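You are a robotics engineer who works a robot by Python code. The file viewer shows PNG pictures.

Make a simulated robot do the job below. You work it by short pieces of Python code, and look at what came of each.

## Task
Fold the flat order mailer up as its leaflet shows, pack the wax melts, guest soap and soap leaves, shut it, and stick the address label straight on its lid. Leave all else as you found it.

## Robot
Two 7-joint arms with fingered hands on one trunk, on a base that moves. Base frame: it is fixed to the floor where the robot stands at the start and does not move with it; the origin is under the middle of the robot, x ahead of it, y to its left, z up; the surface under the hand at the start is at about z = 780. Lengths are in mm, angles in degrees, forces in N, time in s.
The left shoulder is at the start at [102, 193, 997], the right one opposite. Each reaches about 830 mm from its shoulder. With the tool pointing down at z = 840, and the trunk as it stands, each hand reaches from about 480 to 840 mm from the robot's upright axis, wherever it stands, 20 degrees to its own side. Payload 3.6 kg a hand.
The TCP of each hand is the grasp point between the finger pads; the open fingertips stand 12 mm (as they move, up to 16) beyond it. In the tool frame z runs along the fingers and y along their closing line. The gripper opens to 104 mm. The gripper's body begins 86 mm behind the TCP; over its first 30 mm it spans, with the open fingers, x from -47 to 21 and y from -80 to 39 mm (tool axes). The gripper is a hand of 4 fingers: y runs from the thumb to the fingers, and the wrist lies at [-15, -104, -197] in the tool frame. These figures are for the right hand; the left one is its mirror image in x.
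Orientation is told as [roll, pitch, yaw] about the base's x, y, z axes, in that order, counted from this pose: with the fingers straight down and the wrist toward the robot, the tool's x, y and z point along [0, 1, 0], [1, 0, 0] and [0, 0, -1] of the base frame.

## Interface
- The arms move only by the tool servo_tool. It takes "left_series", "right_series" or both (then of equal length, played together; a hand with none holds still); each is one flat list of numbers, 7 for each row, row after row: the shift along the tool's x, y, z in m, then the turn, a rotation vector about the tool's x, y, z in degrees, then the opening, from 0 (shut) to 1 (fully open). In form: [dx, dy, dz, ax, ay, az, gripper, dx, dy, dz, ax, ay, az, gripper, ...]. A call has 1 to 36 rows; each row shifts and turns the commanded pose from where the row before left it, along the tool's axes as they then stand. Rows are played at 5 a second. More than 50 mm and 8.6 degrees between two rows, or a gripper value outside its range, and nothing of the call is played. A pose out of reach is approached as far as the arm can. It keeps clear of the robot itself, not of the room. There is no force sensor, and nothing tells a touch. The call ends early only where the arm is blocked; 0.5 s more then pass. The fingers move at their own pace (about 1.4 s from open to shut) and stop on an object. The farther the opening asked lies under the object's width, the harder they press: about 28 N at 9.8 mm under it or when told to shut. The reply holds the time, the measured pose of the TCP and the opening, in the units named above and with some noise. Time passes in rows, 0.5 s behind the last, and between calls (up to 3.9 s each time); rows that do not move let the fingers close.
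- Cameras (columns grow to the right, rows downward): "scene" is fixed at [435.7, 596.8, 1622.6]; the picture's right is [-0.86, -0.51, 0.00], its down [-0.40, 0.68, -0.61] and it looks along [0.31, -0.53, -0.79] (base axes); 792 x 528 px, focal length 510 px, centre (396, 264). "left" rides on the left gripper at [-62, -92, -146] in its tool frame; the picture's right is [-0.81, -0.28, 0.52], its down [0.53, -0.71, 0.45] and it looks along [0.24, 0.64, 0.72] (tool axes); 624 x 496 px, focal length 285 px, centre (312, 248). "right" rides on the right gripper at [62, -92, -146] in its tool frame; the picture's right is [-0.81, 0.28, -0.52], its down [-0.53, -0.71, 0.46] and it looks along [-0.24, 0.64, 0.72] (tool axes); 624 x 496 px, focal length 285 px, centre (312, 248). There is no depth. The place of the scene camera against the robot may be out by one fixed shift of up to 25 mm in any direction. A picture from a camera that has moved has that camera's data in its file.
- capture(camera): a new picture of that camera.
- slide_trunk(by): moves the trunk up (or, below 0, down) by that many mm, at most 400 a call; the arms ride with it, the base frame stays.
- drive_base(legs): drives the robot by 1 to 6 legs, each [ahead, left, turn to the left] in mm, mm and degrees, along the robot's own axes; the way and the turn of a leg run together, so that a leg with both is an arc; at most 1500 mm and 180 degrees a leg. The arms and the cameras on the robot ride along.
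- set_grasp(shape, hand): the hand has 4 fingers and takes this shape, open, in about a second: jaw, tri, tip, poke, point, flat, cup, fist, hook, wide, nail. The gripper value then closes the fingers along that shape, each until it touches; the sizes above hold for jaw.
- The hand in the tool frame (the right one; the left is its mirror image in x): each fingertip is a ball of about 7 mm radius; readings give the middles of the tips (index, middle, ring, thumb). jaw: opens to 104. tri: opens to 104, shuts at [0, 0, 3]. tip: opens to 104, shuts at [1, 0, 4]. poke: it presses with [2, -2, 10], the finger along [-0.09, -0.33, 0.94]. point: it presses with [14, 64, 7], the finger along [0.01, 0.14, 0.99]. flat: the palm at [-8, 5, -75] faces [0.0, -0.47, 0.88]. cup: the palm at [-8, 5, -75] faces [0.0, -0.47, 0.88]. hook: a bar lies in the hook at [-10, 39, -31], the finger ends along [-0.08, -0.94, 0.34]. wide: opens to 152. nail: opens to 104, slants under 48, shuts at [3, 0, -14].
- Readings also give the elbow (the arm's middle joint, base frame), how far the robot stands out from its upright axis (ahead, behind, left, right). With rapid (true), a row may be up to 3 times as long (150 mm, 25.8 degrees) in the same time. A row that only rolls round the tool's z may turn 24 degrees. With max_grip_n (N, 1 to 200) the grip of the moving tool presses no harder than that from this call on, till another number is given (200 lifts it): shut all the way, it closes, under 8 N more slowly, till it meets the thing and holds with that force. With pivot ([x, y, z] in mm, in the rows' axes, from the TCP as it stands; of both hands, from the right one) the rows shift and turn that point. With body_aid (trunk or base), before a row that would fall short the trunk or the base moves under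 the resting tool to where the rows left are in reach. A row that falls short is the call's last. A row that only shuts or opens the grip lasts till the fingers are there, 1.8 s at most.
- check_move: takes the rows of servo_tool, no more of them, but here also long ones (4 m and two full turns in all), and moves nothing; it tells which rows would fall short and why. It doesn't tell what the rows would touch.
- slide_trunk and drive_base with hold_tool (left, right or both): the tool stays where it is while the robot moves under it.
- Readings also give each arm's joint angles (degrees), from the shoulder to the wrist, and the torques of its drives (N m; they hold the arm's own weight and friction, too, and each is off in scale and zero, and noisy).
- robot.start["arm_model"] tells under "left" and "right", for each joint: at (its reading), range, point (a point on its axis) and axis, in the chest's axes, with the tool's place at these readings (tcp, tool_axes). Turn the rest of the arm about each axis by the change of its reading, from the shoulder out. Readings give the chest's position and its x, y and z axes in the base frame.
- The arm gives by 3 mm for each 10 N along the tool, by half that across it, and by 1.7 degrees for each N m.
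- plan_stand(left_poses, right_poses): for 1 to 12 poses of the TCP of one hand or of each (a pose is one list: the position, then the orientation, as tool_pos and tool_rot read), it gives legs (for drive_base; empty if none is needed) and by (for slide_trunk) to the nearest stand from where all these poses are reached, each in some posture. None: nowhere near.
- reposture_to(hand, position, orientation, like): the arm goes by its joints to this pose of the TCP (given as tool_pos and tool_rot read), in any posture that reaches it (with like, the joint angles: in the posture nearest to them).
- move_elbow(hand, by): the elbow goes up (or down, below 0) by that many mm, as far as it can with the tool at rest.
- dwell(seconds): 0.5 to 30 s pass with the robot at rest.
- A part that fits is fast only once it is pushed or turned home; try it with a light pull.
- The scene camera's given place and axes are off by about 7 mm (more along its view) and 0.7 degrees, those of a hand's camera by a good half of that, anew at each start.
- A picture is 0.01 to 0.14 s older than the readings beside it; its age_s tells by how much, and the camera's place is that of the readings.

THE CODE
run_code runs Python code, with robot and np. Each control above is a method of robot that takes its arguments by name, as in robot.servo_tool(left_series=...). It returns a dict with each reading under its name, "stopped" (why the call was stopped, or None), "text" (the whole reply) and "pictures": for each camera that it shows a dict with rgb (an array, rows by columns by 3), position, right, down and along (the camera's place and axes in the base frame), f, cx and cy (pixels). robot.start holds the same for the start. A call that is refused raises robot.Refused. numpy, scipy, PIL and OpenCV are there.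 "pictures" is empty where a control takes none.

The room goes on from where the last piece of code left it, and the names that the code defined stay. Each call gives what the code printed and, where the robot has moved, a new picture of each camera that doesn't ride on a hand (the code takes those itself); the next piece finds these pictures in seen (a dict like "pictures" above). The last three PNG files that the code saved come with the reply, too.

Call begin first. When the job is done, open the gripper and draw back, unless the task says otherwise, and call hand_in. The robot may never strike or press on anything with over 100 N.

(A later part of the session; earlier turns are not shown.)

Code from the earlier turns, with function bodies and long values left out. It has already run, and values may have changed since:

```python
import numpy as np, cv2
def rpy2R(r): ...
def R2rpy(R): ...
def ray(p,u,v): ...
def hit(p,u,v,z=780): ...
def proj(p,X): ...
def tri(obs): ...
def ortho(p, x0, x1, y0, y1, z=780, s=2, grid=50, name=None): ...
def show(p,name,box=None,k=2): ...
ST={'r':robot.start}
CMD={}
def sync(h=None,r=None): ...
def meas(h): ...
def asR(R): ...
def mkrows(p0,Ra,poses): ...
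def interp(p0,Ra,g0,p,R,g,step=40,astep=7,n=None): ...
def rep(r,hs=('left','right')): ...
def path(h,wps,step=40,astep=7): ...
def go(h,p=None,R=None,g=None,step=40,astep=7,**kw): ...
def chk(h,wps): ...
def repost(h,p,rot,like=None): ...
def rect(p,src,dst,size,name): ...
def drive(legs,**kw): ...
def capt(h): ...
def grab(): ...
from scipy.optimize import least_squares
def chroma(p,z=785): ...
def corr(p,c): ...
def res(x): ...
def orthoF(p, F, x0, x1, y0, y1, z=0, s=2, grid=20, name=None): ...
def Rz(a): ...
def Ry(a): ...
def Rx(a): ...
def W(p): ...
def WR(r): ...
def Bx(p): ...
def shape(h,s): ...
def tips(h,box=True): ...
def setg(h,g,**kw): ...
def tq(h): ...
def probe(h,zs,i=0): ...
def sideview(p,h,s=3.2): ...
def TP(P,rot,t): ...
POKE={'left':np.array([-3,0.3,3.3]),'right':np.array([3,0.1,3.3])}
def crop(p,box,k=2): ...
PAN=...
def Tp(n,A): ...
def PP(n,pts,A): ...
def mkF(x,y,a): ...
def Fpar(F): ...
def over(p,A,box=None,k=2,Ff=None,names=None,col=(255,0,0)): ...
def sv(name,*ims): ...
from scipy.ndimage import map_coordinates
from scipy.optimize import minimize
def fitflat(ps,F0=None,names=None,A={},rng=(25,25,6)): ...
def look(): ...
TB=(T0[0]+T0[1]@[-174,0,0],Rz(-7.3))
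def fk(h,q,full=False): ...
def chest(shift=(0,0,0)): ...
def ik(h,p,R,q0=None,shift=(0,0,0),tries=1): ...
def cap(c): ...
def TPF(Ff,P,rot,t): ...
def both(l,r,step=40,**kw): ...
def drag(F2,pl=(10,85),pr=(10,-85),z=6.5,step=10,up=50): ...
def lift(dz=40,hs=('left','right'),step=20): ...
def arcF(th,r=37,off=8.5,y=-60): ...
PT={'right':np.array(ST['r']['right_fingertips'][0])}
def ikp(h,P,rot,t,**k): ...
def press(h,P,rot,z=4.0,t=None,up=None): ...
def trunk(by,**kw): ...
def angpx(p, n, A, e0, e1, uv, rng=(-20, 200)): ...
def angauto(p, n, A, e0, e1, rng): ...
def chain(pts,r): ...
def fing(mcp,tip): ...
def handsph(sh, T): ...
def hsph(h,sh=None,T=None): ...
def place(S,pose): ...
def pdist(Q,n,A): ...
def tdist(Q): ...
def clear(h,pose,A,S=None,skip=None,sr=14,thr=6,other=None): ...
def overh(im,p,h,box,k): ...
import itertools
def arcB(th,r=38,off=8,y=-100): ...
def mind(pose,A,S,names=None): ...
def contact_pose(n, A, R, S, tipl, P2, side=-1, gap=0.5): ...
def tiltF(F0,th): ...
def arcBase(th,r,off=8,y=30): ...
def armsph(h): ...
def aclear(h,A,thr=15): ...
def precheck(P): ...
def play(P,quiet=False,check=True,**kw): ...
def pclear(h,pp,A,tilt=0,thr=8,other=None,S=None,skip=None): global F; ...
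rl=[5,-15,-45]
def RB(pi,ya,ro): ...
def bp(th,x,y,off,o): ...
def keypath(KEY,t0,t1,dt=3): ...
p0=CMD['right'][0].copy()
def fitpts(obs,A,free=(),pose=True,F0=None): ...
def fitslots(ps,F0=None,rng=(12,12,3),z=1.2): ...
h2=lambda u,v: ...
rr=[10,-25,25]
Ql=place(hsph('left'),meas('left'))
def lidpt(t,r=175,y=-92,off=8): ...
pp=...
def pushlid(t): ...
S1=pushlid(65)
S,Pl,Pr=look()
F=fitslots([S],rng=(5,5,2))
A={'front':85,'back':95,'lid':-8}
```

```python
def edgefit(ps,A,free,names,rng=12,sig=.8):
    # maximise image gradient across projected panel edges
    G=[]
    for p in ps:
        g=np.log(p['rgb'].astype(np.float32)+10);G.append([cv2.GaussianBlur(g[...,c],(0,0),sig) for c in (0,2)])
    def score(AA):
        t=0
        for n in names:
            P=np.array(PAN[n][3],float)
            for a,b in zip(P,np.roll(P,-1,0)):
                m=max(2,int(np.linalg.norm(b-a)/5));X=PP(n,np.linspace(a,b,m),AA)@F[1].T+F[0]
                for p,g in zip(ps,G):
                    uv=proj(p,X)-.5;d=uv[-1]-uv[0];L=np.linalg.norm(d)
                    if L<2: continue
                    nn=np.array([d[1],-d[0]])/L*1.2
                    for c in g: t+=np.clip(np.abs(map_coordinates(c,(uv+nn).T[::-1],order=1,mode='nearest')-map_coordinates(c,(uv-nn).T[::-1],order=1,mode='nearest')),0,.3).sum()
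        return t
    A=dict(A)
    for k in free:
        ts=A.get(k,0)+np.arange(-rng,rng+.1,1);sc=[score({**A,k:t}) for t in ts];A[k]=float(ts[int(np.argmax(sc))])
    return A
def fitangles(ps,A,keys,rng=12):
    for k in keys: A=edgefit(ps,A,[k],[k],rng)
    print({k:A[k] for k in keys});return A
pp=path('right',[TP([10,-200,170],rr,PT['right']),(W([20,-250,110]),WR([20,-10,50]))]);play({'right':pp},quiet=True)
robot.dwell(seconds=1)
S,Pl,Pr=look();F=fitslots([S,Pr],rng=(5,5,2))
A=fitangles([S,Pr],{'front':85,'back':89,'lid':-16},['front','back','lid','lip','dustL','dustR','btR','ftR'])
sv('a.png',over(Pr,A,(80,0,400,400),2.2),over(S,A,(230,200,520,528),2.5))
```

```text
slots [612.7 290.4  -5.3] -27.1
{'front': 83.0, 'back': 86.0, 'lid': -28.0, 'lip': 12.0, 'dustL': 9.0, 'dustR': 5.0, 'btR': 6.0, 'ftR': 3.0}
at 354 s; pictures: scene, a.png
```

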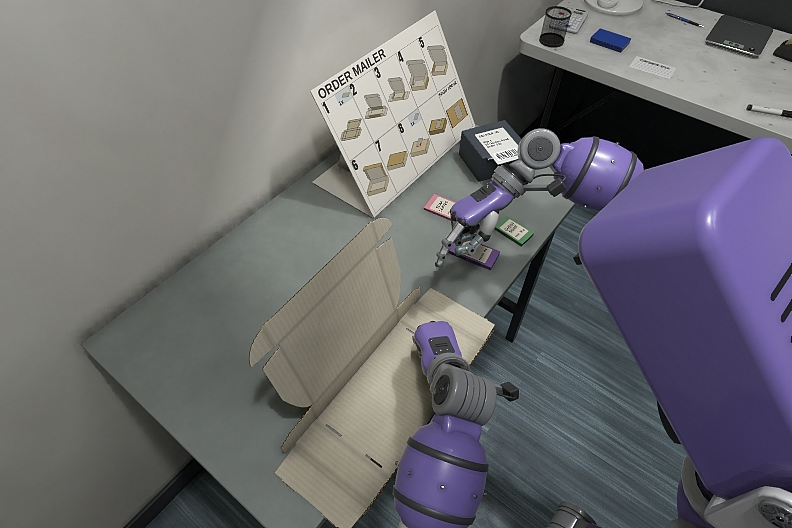

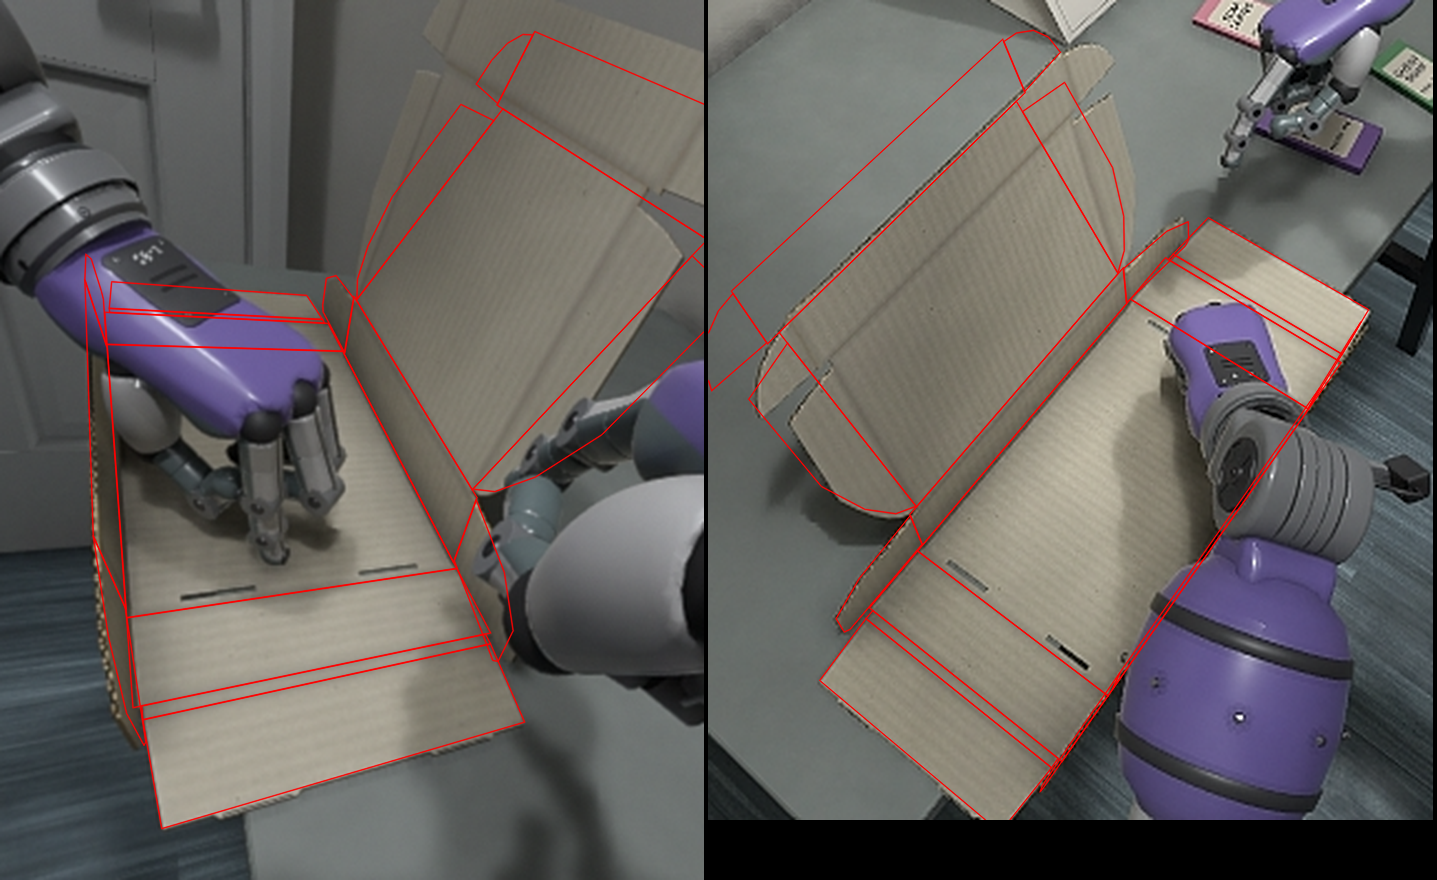

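```python
A={'front':81,'back':87,'lid':-15,'lip':5}
shape('right','poke');ST['r']=robot.dwell(seconds=.5)
go('left',*TP([-14,-98,30],rl,POKE['left']),step=8,quiet=True)
rl=[0,-32,-75]
pp=path('left',[TP([10,-50,60],[0,-25,-60],POKE['left']),TP([22,0,35],rl,POKE['left'])],step=25);print(pclear('left',pp,A,thr=8));play({'left':pp},quiet=True)
press('left',[22,0],rl,z=3)
Ql=place(hsph('left'),meas('left'))
for rr in ([0,-32,70],[-10,-32,60],[-15,-30,75]):
    print(rr,[(t,clear('right',TP(arcF(t,36,8,0),rr,POKE['right']),{**A,'front':t},skip=POKE['right'],thr=4,other=Ql)) for t in (80,110,150)],ikp('right',arcF(80,36,8,0),rr,POKE['right']))
```

```text
{}
left tip [18.9 -0.   6.1] err [-3.1  0.   3.1] [-2.2, -0.2, 3.3]
[0, -32, 70] [(80, {'front': 1}), (110, {}), (150, {})] e0 m17 [ 57  53 -46 127  80 -32 -28]
[-10, -32, 60] [(80, {'front': 4}), (110, {}), (150, {})] e0 m5 [ 50  53 -48 139  25 -34  15]
[-15, -30, 75] [(80, {'front': 4}), (110, {}), (150, {})] e0 m10 [ 56  55 -49 134  53 -30 -14]
at 362 s; pictures: scene
```

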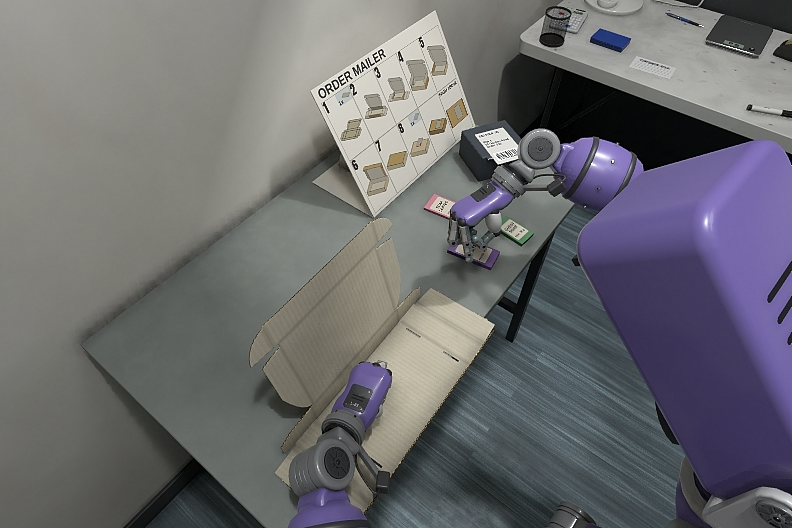

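```python
go('left',*TP([22,0,1],rl,POKE['left']),quiet=True)
rr=[0,-32,72]
pp=path('right',[TP([-50,-130,110],[5,-22,65],POKE['right']),TP([-105,-5,85],rr,POKE['right']),TP([-103,0,36],rr,POKE['right'])],step=25);print(pclear('right',pp,A,thr=6,other=Ql));play({'right':pp},quiet=True)
play({'right':path('right',[TP(arcF(t,35,4,0),rr,POKE['right']) for t in range(75,151,5)])})
S1=cap('scene');print(tips('right')[0]);robot.dwell(seconds=1)
play({'right':path('right',[TP(arcF(t,38,8,0),rr,POKE['right']) for t in range(140,64,-15)])},quiet=True)
go('right',*TP([-105,-30,85],rr,POKE['right']),quiet=True)
S,Pl,Pr=look();F=fitslots([S],rng=(8,8,2))
A=fitangles([S,Pr],{**A,'front':100},['front'],15)
sv('a.png',over(S1,{**A,'front':148},(300,260,520,528),2.5),over(S,A,(300,260,520,528),2.5),over(Pr,A,(0,0,450,496),1.4))
```

```text
{}
right pos [560.9 292.5 810.1] rot [  0.  -32.6  66.9] w 0.0 err [-2.3  0.2  5.6] aerr [ 0.6 -0.2  0.2] q [ 65.4  50.4 -51.  116.1  94.7 -32.5 -42. ]
[-53.3  -0.4  27.7]
slots [614.6 290.1  -6.4] -13.3
{'front': 113.0}
at 373 s; pictures: scene, a.png
```

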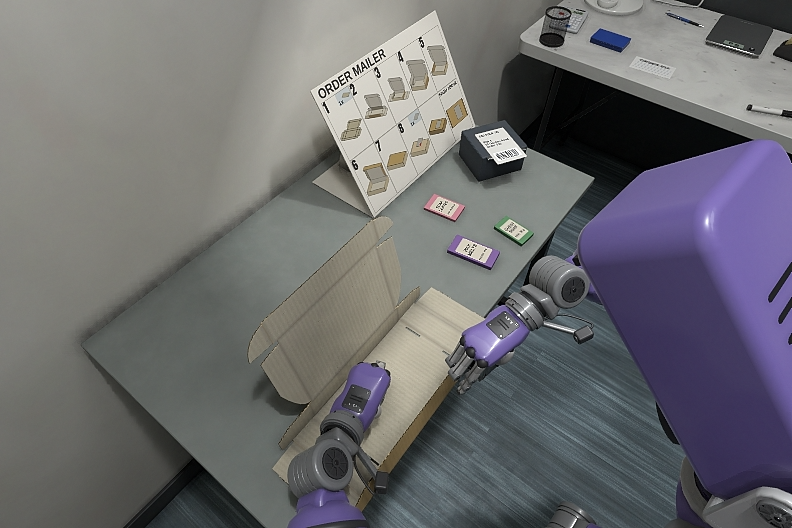

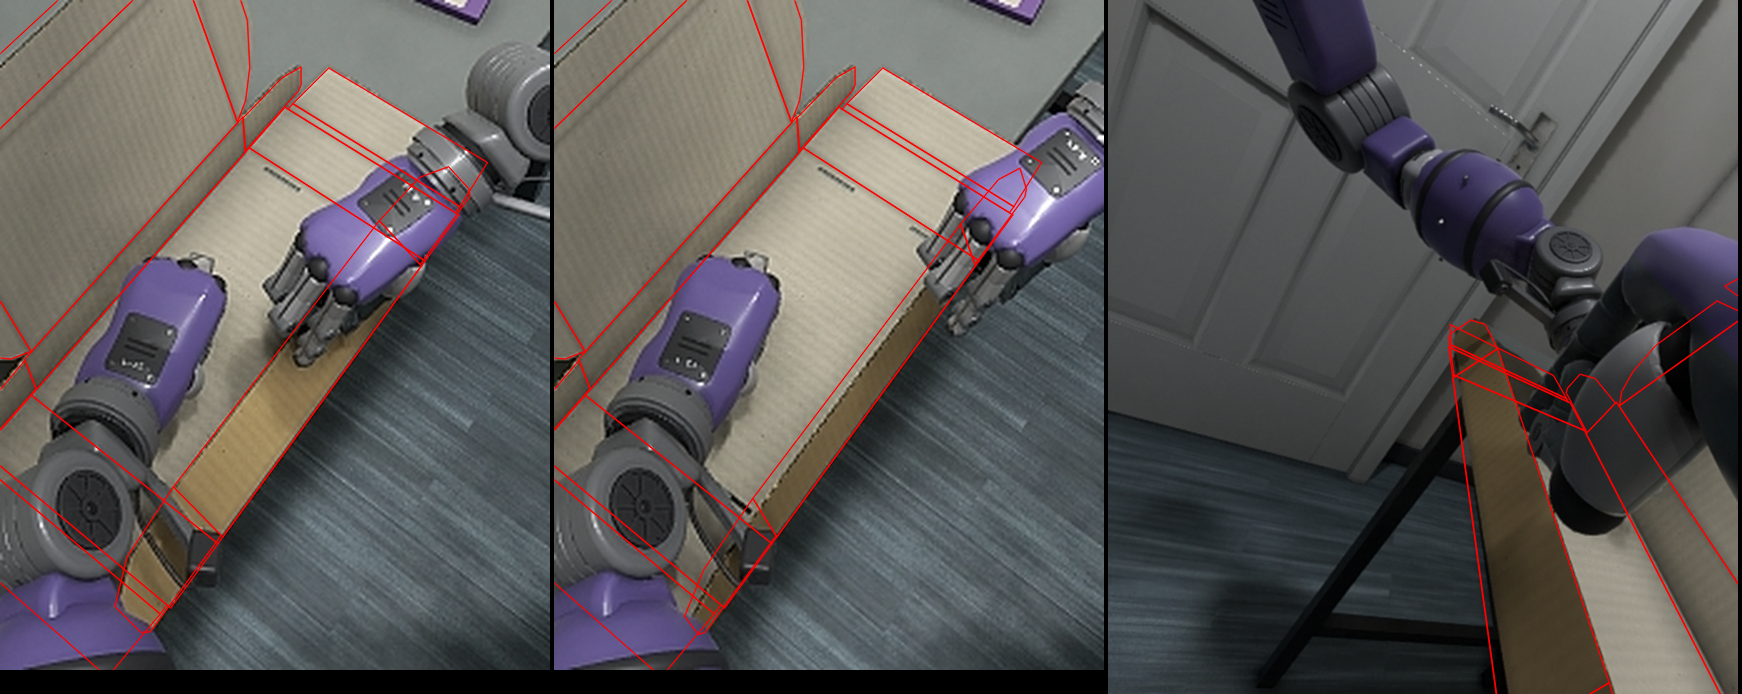

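```python
rr=[5,-32,80]
pp=path('right',[TP([-75,-15,85],rr,POKE['right']),TP([-50,0,70],rr,POKE['right']),TP([-52,0,36],rr,POKE['right'])],step=20);print(pclear('right',pp,{**A,'front':107},thr=6,other=Ql));play({'right':pp},quiet=True)
play({'right':path('right',[TP(arcF(t,37,-8.3,0),rr,POKE['right']) for t in range(108,82,-5)])});print(tips('right')[0])
robot.dwell(seconds=.5)
go('right',*TP([-62,0,37],rr,POKE['right']),quiet=True);go('right',*TP([-62,-10,80],rr,POKE['right']),quiet=True)
go('right',*TP([-70,-240,110],[10,-10,70],POKE['right']),quiet=True);robot.dwell(seconds=.5)
S,Pl,Pr=look();F=fitslots([S,Pr],rng=(8,8,2))
A=fitangles([S,Pr],{**A,'front':90},['front','back','ftR','btR'],8)
sv('a.png',over(S,A,(260,240,520,528),2.5),over(Pr,A,(0,0,450,496),1.6))
```

```text
{'front': (-1, 5)}
right pos [543.1 295.2 820.9] rot [  4.7 -32.1  73.6] w 0.0 err [ 1.6 -0.9 -0.1] aerr [ 0.  -0.3 -0.2] q [ 66.9  48.3 -48.3 113.  106.2 -44.1 -49.8]
[-73.9  -0.2  39.3]
slots [615.1 290.   -6.1] -24.8
{'front': 95.0, 'back': 86.0, 'ftR': -3.0, 'btR': 4.0}
at 380 s; pictures: scene, a.png
```

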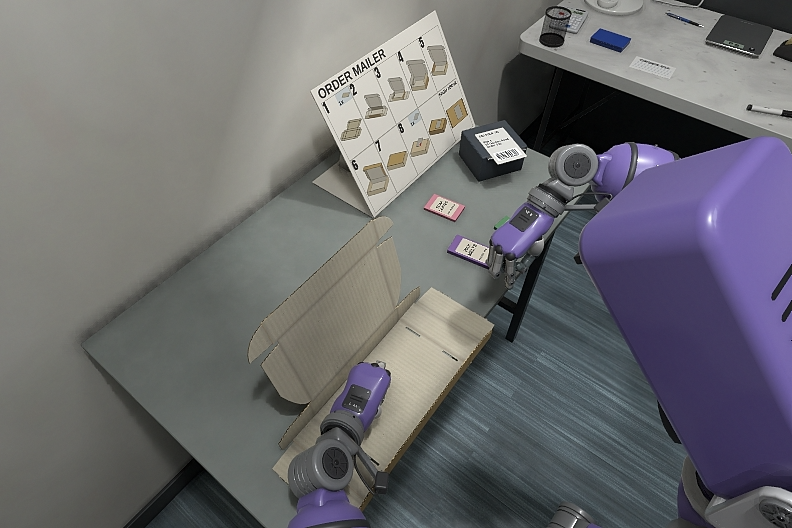

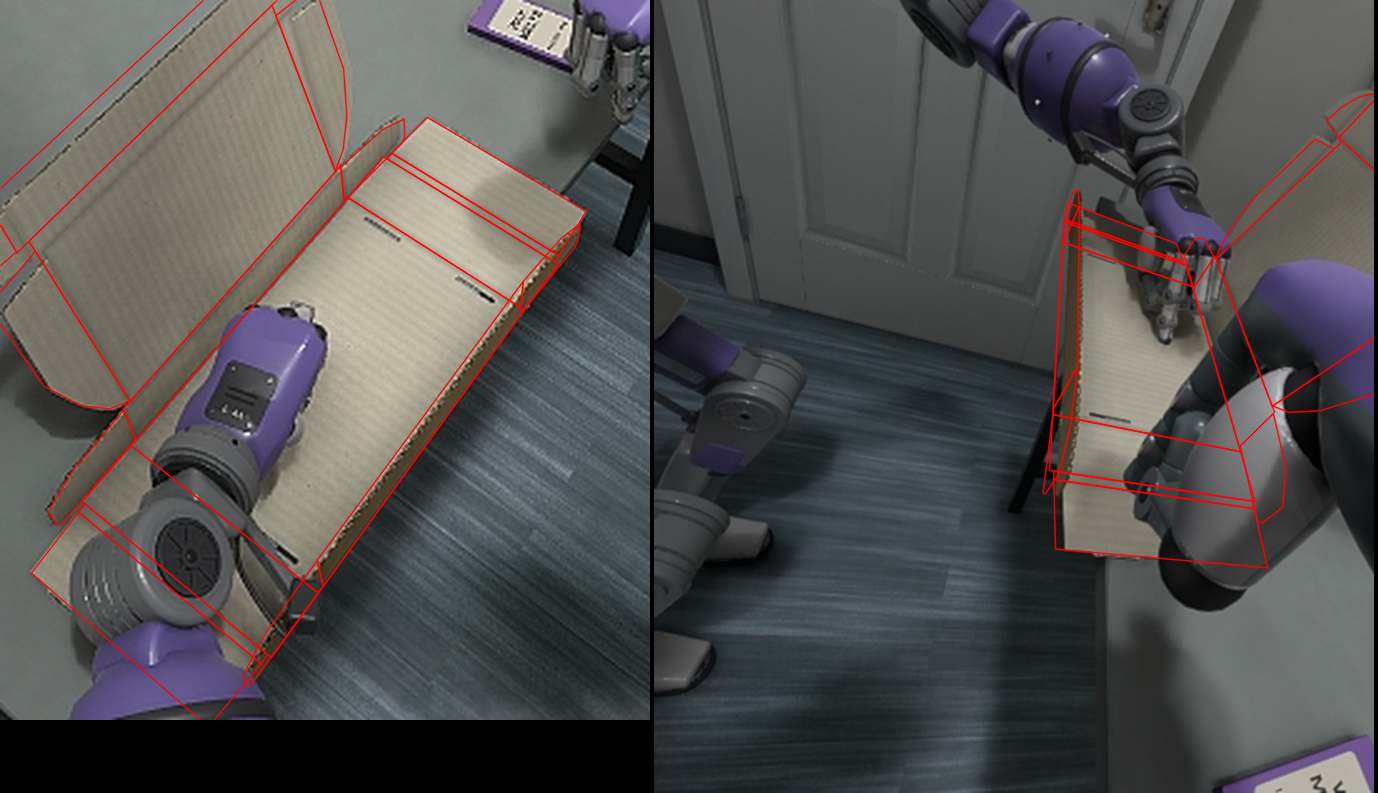

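```python
pp=path('right',[TP([-62,-10,85],rr,POKE['right']),TP([-60,0,37],rr,POKE['right'])],step=30);play({'right':pp},quiet=True)
play({'right':path('right',[TP([-82,0,38],rr,POKE['right'])],step=4)});print(tips('right')[0])
robot.dwell(seconds=.5)
go('right',*TP([-62,0,38],rr,POKE['right']),quiet=True);go('right',*TP([-62,-10,80],rr,POKE['right']),quiet=True)
go('right',W([20,-250,110]),WR([20,-10,50]),quiet=True);robot.dwell(seconds=.5)
S,Pl,Pr=look();F=fitslots([S,Pr],rng=(8,8,2))
A=fitangles([S,Pr],{**A,'front':90,'ftR':3},['front','back'],8)
sv('a.png',over(S,A,(260,240,520,528),2.5),over(Pr,A,(80,100,400,400),2.4))
```

```text
right pos [537.9 294.6 820.1] rot [  4.8 -31.7  73.6] w 0.0 err [ 1.7 -1.7 -0.4] aerr [-0.3 -0.1 -0.4] q [ 66.2  48.8 -48.2 113.7 106.  -44.  -49.7]
[-79.   -1.4  37.2]
slots [614.7 289.9  -6.5] -16.9
{'front': 91.0, 'back': 84.0}
at 390 s; pictures: scene, a.png
```

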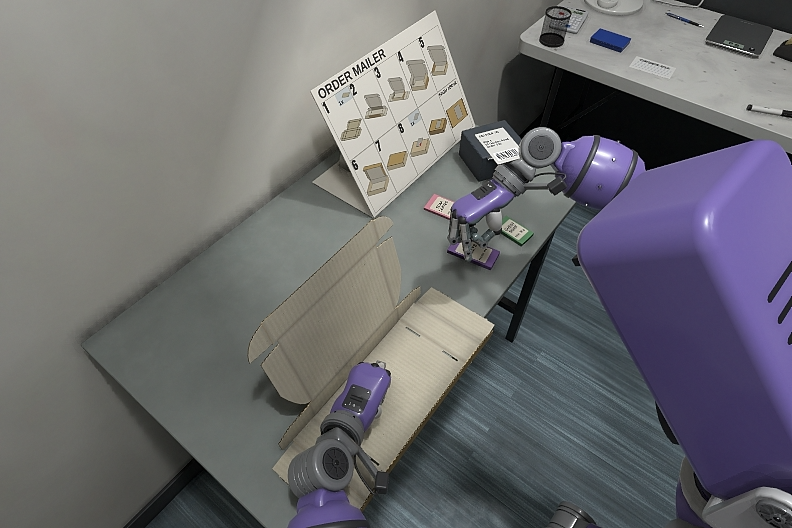

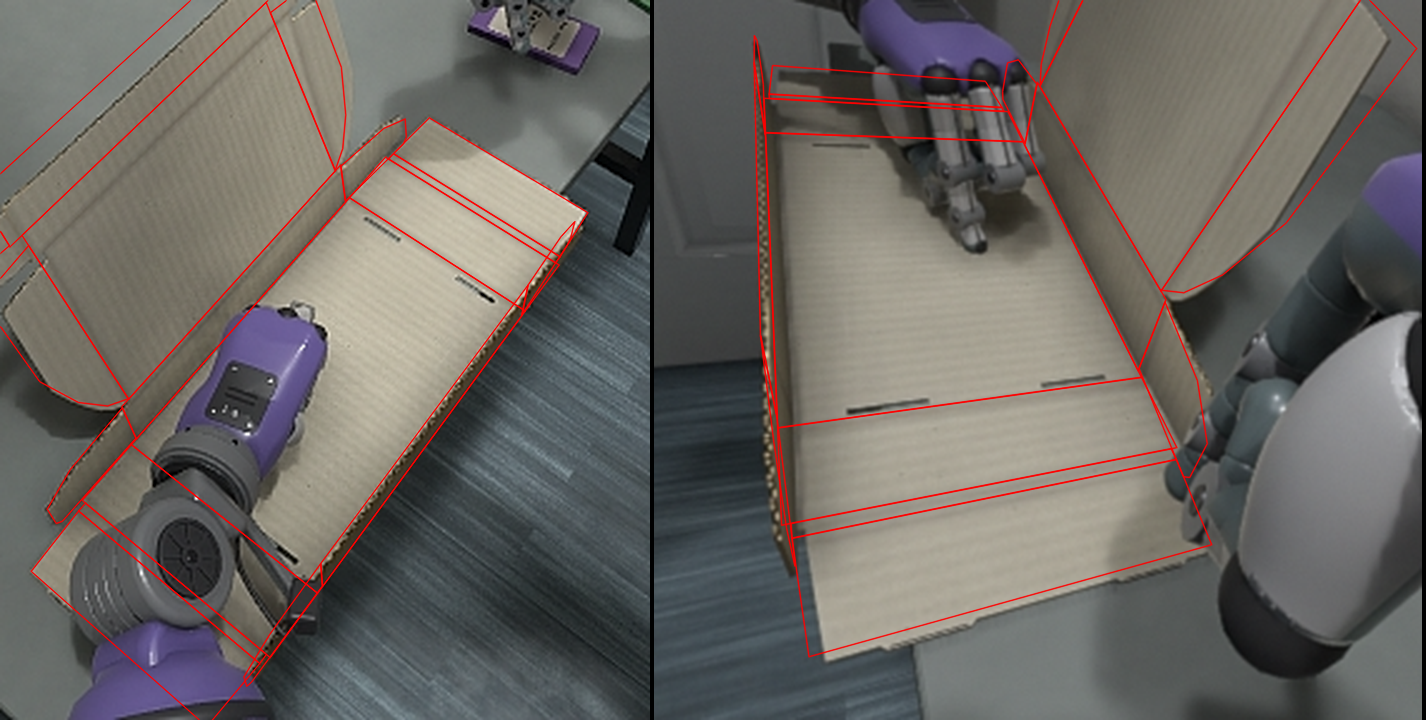

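```python
F,_=fitpts([(Pr,'inR',(-74,-223.5),(151.7,375.4)),(Pr,'base',(-59,-116),(160.4,271.7)),(Pr,'base',(-26,-116),(194.2,267.1)),(Pr,'base',(26,-116),(241.7,260.8)),(Pr,'base',(59,-116),(267.5,257.1)),(Pr,'base',(-59,116),(146.3,160)),(Pr,'base',(-26,116),(169.6,161.3)),(S,'inL',(74,223.5),(272.4,468.8)),(S,'inR',(74,-223.5),(431.6,287.6))],{})
def fitbox(ps,F0=None,rng=(8,8,2),flaps='LR',segs=(),n=600):
    F0=F0 or F;z=1.2
    c=np.array([(sx*x,sy*116,z) for sx in(1,-1) for sy in (1,-1) for x in np.arange(27.5,58,2.5)])
    e=np.array([(sx*x,sy*116,z) for sx in(1,-1) for sy in (1,-1) for x in (24,22.5,61,62.5)])
    ei=np.array([(sx*x,sy*116,z) for sx in(1,-1) for sy in (1,-1) for x in (28,29.5,57,55.5)])
    pin=[np.zeros((0,3))];pout=[np.zeros((0,3))]
    for k in flaps:
        s=1 if k=='L' else -1
        for a,b,nn in (((-72,224*s),(72,224*s),(0,s)),((75.5,197*s),(74,222*s),(1,0)),((-75.5,197*s),(-74,222*s),(-1,0))):
            q=np.c_[np.linspace(a,b,15),np.full(15,z)];pin.append(q-np.array([*nn,0])*2);pout.append(q+np.array([*nn,0])*2)
    pin=np.vstack(pin);pout=np.vstack(pout)
    G=[np.log(p['rgb'].astype(np.float32)[...,0]+8) for p in ps];x=Fpar(F0)
    for sig,n in ((1.2,n),(.6,0)):
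        Gs=[cv2.GaussianBlur(g,(0,0),sig) for g in G]
        def f(x):
            Ff=mkF(*x);t=0
            for p,g in zip(ps,Gs):
                s=lambda P:map_coordinates(g,(proj(p,P@Ff[1].T+Ff[0])-.5).T[::-1],order=1,mode='nearest')
                t+=np.clip(np.minimum(s(c+[0,4,0]),s(c-[0,4,0]))-s(c),-.03,.3).sum()+np.clip(s(e)-s(ei),-.03,.3).sum()
                if len(pin): t+=np.clip(s(pin)-s(pout),-.03,.3).sum()
            return -t
        st=sorted([x]+[x+np.random.uniform(-1,1,3)*rng for _ in range(n)],key=f)[:4]
        r=min([minimize(f,x_,method='Nelder-Mead',options={'xatol':.05,'fatol':.01,'initial_simplex':x_+np.vstack([np.zeros(3),np.diag([1.5,1,.4])])}) for x_ in st],key=lambda r:r.fun);x=r.x
    print('box',x,round(r.fun,1));return mkF(*x)
fitbox([S]);fitbox([Pr]);F=fitbox([S,Pr])
A=fitangles([S,Pr],{**A,'front':90,'back':87,'lid':-13},['front','back'],6)
```

```text
fit [617.4 286.7  -6.2] {} res [-0.4  0.5 -0.7 -0.5 -0.  -0.7  0.2 -0.9  1.1 -0.9 -1.4 -0.6 -0.5 -1.3  0.4 -2.2 -0.9 -2.3]
box [615.9 290.   -6.5] -33.6
box [620.5 285.1  -6.8] -24.0
box [614.6 289.6  -6. ] -39.8
{'front': 91.0, 'back': 85.0}
at 390 s; pictures: none, as the robot has not moved
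```

```python
def mark(p,pts,box,k):
    im=crop(p,box,k)
    for X,r in pts:
        z=(X-p['position'])@p['along'];u=(proj(p,X)-box[:2])*k;cv2.circle(im,(int(u[0]),int(u[1])),int(r/z*p['f']*k),(0,255,0),1)
    return im
def around(p,X,w=25,k=8,pts=None):
    u,v=proj(p,X).astype(int);return mark(p,pts or [(X,7)],(u-w,v-w,u+w,v+w),k)
tl=tips('left',False)[0];tr=tips('right',False)[0]
sv('a.png',around(S,tr),around(S,tl),around(Pr,tl),around(Pl,tl))
fitbox([Pl])
```

```text
box [618.4 287.7  -6.3] -14.0
at 390 s; pictures: a.png
```

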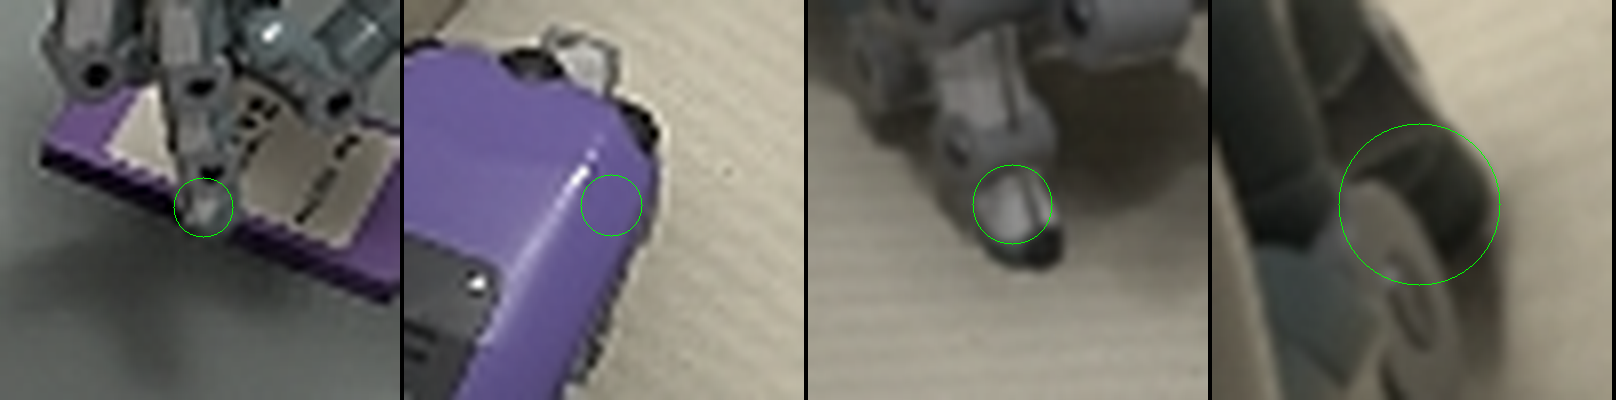

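```python
F=mkF(617,288.5,-6.3);A.update(front=90,back=86,lid=-12,ftR=0,btR=0,ftL=0,btL=0,lip=5)
def hold2(h,P,yaw,z=7.5):
    rh=Rz(yaw)@rpy2R([0,-1.5,0])
    go(h,W([P[0],P[1],70]),WR(rh),quiet=True)
    print('hold clear',clear(h,(W([P[0],P[1],12]),WR(rh)),A,thr=8))
    go(h,W([P[0],P[1],17]),step=15,quiet=True);go(h,W([P[0],P[1],z]),step=3,quiet=True);print(tips(h)[:,2])
go('left',*TP([18,20,70],[0,-15,-72],POKE['left']),step=15,quiet=True);shape('left','jaw');ST['r']=robot.dwell(seconds=1)
hold2('left',(8,50),-72)
Ql=place(hsph('left'),meas('left'))
def tabpt(n,a,d=50,off=8.5,z=24):
    sx=-1 if n[0]=='f' else 1;sy=-1 if n[2]=='R' else 1;t=np.radians(a)
    return [sx*(80-d*np.sin(t)+off*np.cos(t)),sy*(118.5+d*np.cos(t)+off*np.sin(t)),z]
def search(h,fn,ths,Af,grid,tip,other=None,S=None,top=4):
    S=hsph(h) if S is None else S;S2=S[np.linalg.norm(S[:,:3]-tip,axis=1)>12];out=[]
    for rot in grid:
        d=[]
        for t in ths:
            Q=place(S2,TP(fn(t),rot,tip));AA=Af(t);v=min(min(pdist(Q,n,AA).min() for n in PAN),tdist(Q).min())
            if other is not None: v=min(v,(np.linalg.norm(Q[:,None,:3]-other[None,:,:3],axis=-1)-Q[:,None,3]-other[None,:,3]).min()-12)
            d.append(v)
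        out.append((min(d),rot))
    out.sort(key=lambda o:-o[0])
    for d,rot in out[:top]: print('  ',round(d,1),rot,['%d/%d'%ik(h,*TP(fn(t),rot,tip))[1:] for t in (ths[0],ths[-1])])
grid=[list(g) for g in itertools.product((-10,0,10,20),(-35,-20,-8),(20,40,60,75,90))]
for n in ('ftR','btR'):
    print(n);search('right',lambda a:tabpt(n,a),[-5,45,90,140],lambda a:{**A,n:a,**({'ftR':95} if n=='btR' else {})},grid,POKE['right'],other=Ql,top=6)
```

```text
hold clear {'base': -2, 'table': 0}
[10.4  9.5 13.9  8. ]
ftR
   0.9 [0, -35, 90] ['0/37', '0/43']
   0.4 [0, -35, 75] ['0/34', '0/37']
   0.1 [10, -35, 60] ['0/31', '0/33']
   -0.2 [0, -35, 60] ['0/23', '0/25']
   -0.6 [-10, -35, 90] ['0/38', '0/41']
   -0.7 [20, -35, 40] ['0/25', '0/26']
btR
   -0.3 [20, -20, 20] ['0/46', '0/30']
   -0.8 [10, -20, 40] ['0/54', '0/36']
   -1.1 [10, -20, 20] ['0/39', '0/25']
   -1.3 [10, -20, 75] ['0/32', '0/45']
   -1.7 [10, -20, 60] ['0/48', '0/51']
   -2.0 [10, -35, 75] ['0/26', '0/44']
at 396 s; pictures: scene
```

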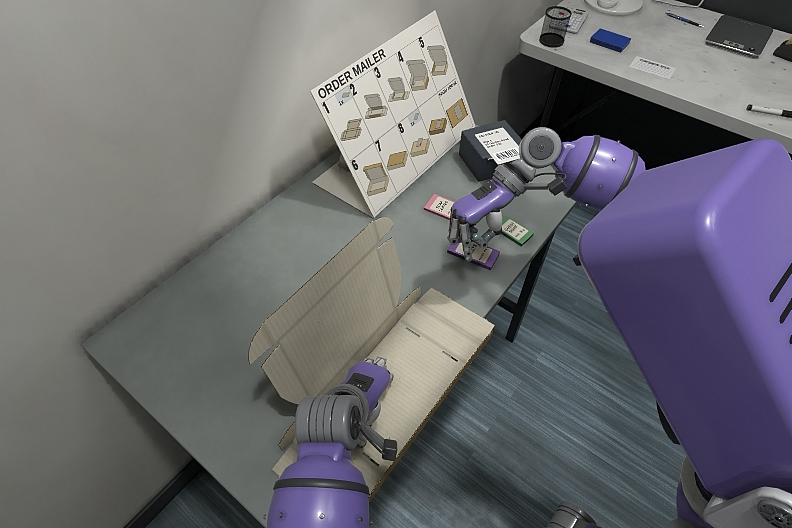

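```python
go('left',W([8,50,6.5]),WR(Rz(-72)@rpy2R([0,0,0])),quiet=True);print(tips('left')[:,2])
def foldtab(h,n,rot,amax=140,a0=-14,z=28,d=50,back=True,shots=None):
    t=np.array(ST['r'][h+'_fingertips'][0]);oh='left' if h=='right' else 'right';Qo=place(hsph(oh),meas(oh))
    P0=tabpt(n,a0,d,z=z)
    pp=path(h,[TP([P0[0],P0[1],80],rot,t),TP(P0,rot,t)],step=20);print('approach',pclear(h,pp,A,thr=3,other=Qo))
    play({h:pp},quiet=True)
    play({h:path(h,[TP(tabpt(n,a,d,7.5,z),rot,t) for a in np.arange(a0,amax+.1,7)]+[TP(tabpt(n,amax,d,7.5,z),rot,t)])},quiet=True)
    print('tip',tips(h)[0],'aim',np.array(tabpt(n,amax,d,7.5,z)))
    S1=cap('scene')
    play({h:path(h,[TP(tabpt(n,a,d,8.5,z),rot,t) for a in np.linspace(amax-10,72,5)])},quiet=True)
    P=tabpt(n,72,d,8.5,z);go(h,*TP([P[0],P[1],85],rot,t),step=20,quiet=True)
    return S1
S1=foldtab('right','ftR',[0,-30,75])
go('right',W([-10,-230,120]),WR([15,-10,55]),quiet=True)
S,Pl,Pr=look();A['ftR']=95
sv('a.png',over(S1,{**A,'ftR':140},(340,260,520,420),3),over(S,A,(340,260,520,420),3),over(Pr,A,(80,100,400,400),2.2))
```

```text
[10.  10.1 13.8  9.5]
approach {}
tip [-38.7 -87.1  26.3] aim [-42.1 -85.   28. ]
at 412 s; pictures: scene, a.png
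```

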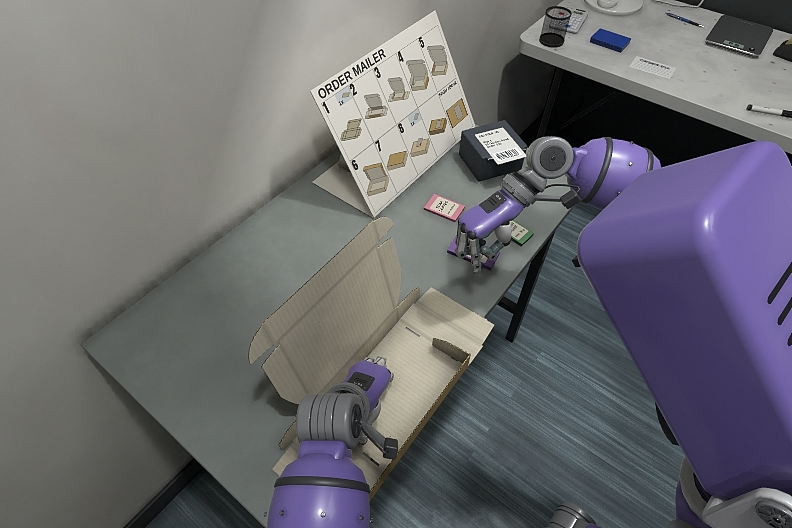

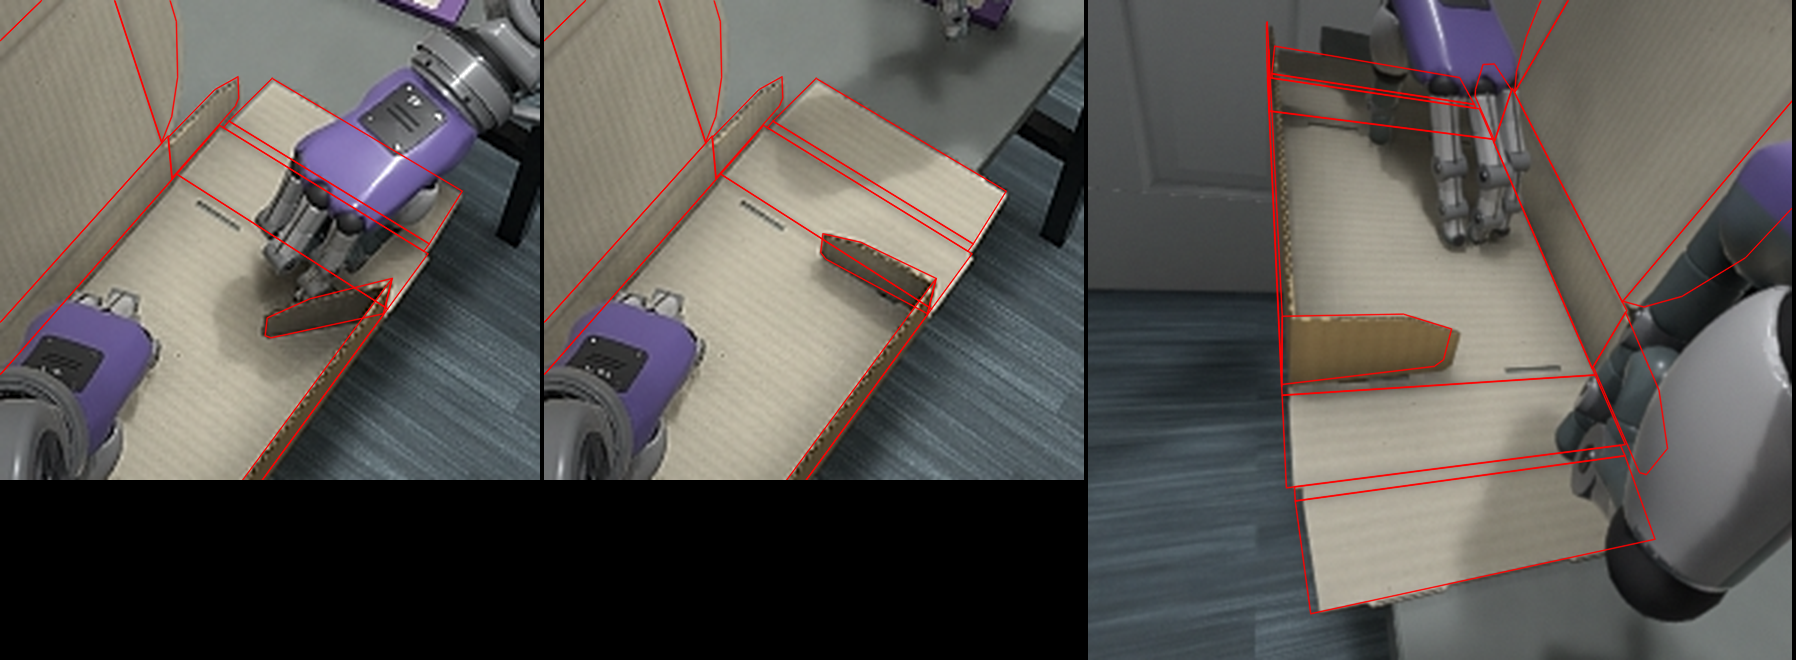

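```python
Ql=place(hsph('left'),meas('left'));t=POKE['right']
for rot in ([10,-22,50],[15,-22,60],[10,-28,70]):
    P0=tabpt('btR',-12,54,z=28)
    pp=path('right',[TP([P0[0],P0[1]-10,80],rot,t),TP(P0,rot,t)],step=10)
    print(rot,pclear('right',pp,A,thr=8,other=Ql),[(a,clear('right',TP(tabpt('btR',a,54,7.5,28),rot,t),{**A,'btR':a},skip=t,thr=5,other=Ql)) for a in (0,30,60,90,120,140)])
```

```text
[10, -22, 50] {'btR': (5, 18)} [(0, {'btR': -1}), (30, {'btR': -1}), (60, {'btR': 0}), (90, {'btR': 1}), (120, {'btR': 2}), (140, {'lid': 3, 'btR': 2})]
[15, -22, 60] {'btR': (8, 17)} [(0, {'btR': 1}), (30, {'btR': 1}), (60, {'btR': 1}), (90, {'btR': 1}), (120, {'btR': 1}), (140, {'lid': -2, 'btR': 1, 'dustR': 1})]
[10, -28, 70] {'btR': (8, 17)} [(0, {'btR': 0}), (30, {'btR': 0}), (60, {'btR': 1}), (90, {'btR': 2}), (120, {'btR': 3}), (140, {'lid': 4, 'btR': 3})]
at 412 s; pictures: none, as the robot has not moved
```

```python
go('right',*TP([60,-200,100],[10,-28,70],POKE['right']),quiet=True)
S1=foldtab('right','btR',[10,-28,70],a0=-12,d=54)
go('right',W([-10,-230,120]),WR([15,-10,55]),quiet=True)
S,Pl,Pr=look();A['btR']=95
sv('a.png',over(S1,{**A,'btR':140},(340,260,520,420),3),over(S,A,(340,260,520,420),3),over(Pr,A,(80,100,400,400),2.2))
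```

```text
approach {}
tip [ 42.1 -82.6  27.9] aim [ 39.5 -82.   28. ]
at 427 s; pictures: scene, a.png
```

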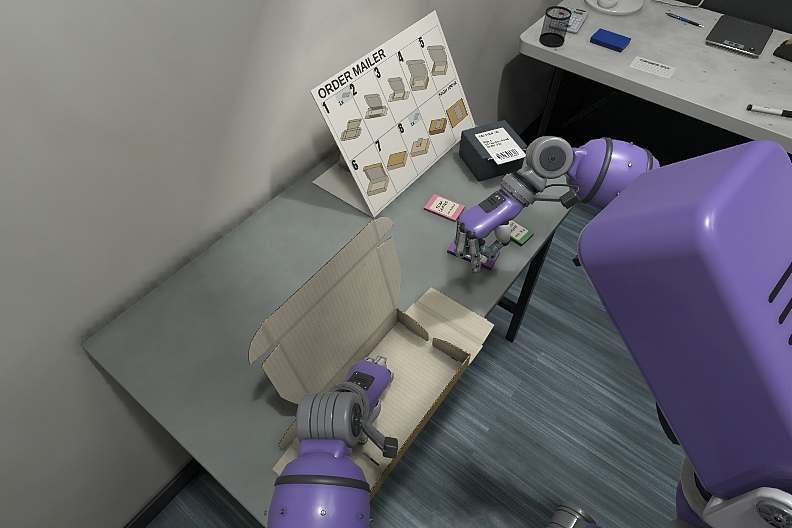

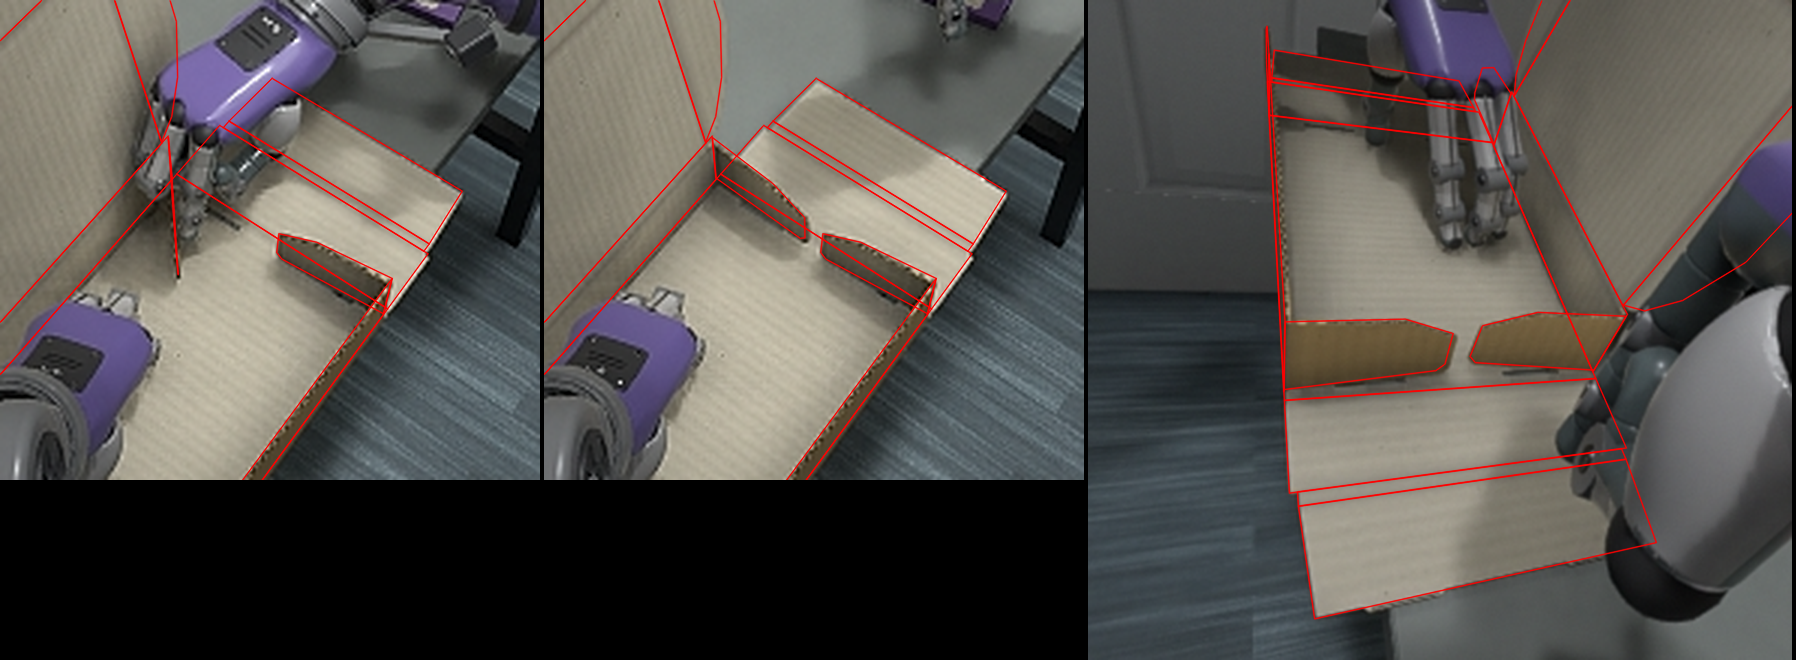

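```python
go('left',W([8,50,80]),step=15,quiet=True);shape('left','poke')
go('left',*TP([-40,210,110],[-5,-25,-70],POKE['left']),quiet=True)
shape('right','jaw');ST['r']=robot.dwell(seconds=1)
S,Pl,Pr=look();fitbox([S]);fitbox([Pl]);fitbox([Pr])
def hold2(h,P,yaw,z=6.5,pitch=0):
    rh=Rz(yaw)@rpy2R([0,pitch,0])
    go(h,W([P[0],P[1],95]),WR(rh),quiet=True)
    print('hold clear',clear(h,(W([P[0],P[1],12]),WR(rh)),A,thr=8))
    go(h,W([P[0],P[1],17]),step=15,quiet=True);go(h,W([P[0],P[1],z]),step=3,quiet=True);print(tips(h)[:,2])
hold2('right',(5,-35),72)
```

```text
box [615.5 290.   -6.4] -36.0
box [617.6 291.5  -6.4] -27.0
box [617.2 287.7  -6.2] -30.9
hold clear {'base': -1, 'table': 0}
[ 8.3  8.6 12.1  8.8]
at 442 s; pictures: scene
```

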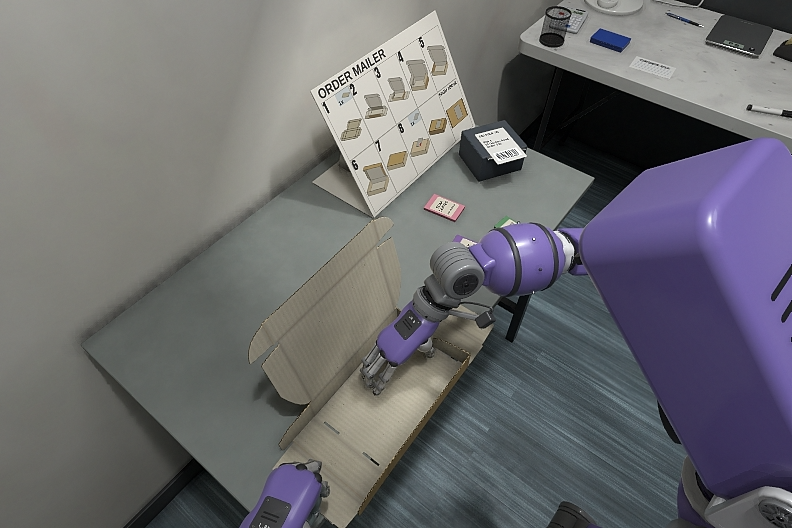

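```python
F=mkF(617,290,-6.4)
S1=foldtab('left','ftL',[0,-30,-78]);A['ftL']=95
go('left',*TP([60,200,100],[-10,-28,-70],POKE['left']),quiet=True)
S2=foldtab('left','btL',[-10,-28,-70],a0=-12,d=54);A['btL']=95
go('left',W([-10,230,120]),WR([-15,-10,-55]),quiet=True)
S,Pl,Pr=look()
sv('a.png',over(S,A,(250,350,430,528),3),over(Pl,A,(224,100,544,400),2.2))
```

```text
approach {}
tip [-44.   89.2  28.5] aim [-42.1  85.   28. ]
approach {}
tip [36.  84.5 26.7] aim [39.5 82.  28. ]
at 467 s; pictures: scene, a.png
```

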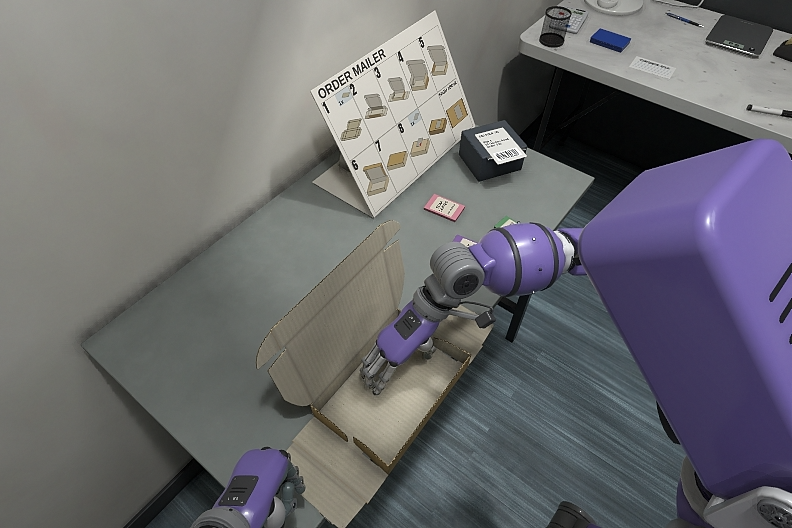

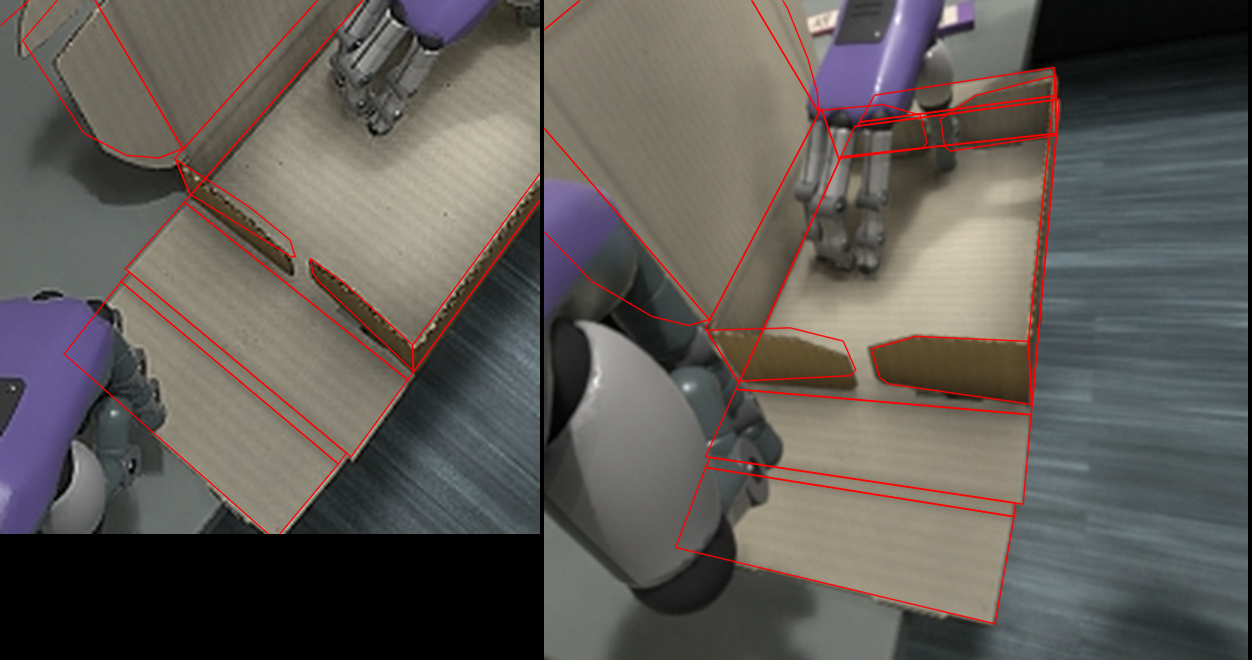

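```python
A.update(back=90,btL=90)
def sideA(k,al,ph): return {'side'+k:al,'sp'+k:ph/2,'in'+k:ph/2}
def flappt(k,al,ph,d,off,x):
    s=1 if k=='L' else -1;AA=sideA(k,al,ph);R,t=Tp('in'+k,AA)
    return PP('in'+k,(x,s*(177.5+d)),AA)-R[:,2]*off
print('edge at box x',-(TB[1].T@(W([0,215,0])-TB[0]))[0])
go('left',W([-40,260,110]),WR([0,-15,-80]),quiet=True)
shape('left','nail');setg('left',0.46);ST['r']=robot.dwell(seconds=1);THl=np.array(ST['r']['left_fingertips'][3]);print(THl)
rl=[0,-22,-90];Qo=place(hsph('right'),meas('right'))
pp=path('left',[TP([-63,250,40],rl,THl),TP([-63,246,-11],rl,THl),TP([-63,211,-11],rl,THl)],step=15);print(pclear('left',pp,A,thr=5,other=Qo))
seq=[(0,-63),(5,-63),(10,-63),(15,-62),(20,-55),(25,-40),(30,-25),(35,-10),(40,0),(50,0),(60,0),(70,0)]
for al,x in seq[::2]+seq[-1:]:
    P=flappt('L',al,al*.5,34,8.5,x);print(al,P,clear('left',TP(P,rl,THl),{**A,**sideA('L',al,al*.5)},skip=THl,thr=3,other=Qo),ikp('left',P,rl,THl))
```

```text
edge at box x -42.40311018085945
[ -0.8 -30.5 -14. ]
{'inL': (3, 9), 'spL': (3, 10), 'sideL': (3, 11)}
0 [-63.  211.5  -7.7] {} e0 m45 [ 60  55 -35  97 115 -70 -76]
10 [-63.  211.7  11. ] {} e0 m44 [ 60  55 -32  99 114 -71 -73]
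20 [-55.  207.7  29.4] {} e0 m44 [ 64  55 -34  99 115 -71 -71]
30 [-25.  199.8  46.5] {} e0 m41 [ 72  51 -38  93 115 -74 -69]
40 [  0.  188.4  61.5] {} e0 m39 [ 78  47 -39  88 114 -76 -67]
60 [  0.  157.4  82.2] {} e0 m46 [ 86  49 -50  92 118 -69 -64]
70 [  0.  139.4  87. ] {} e0 m46 [ 89  48 -54  93 118 -66 -62]
at 474 s; pictures: scene
```

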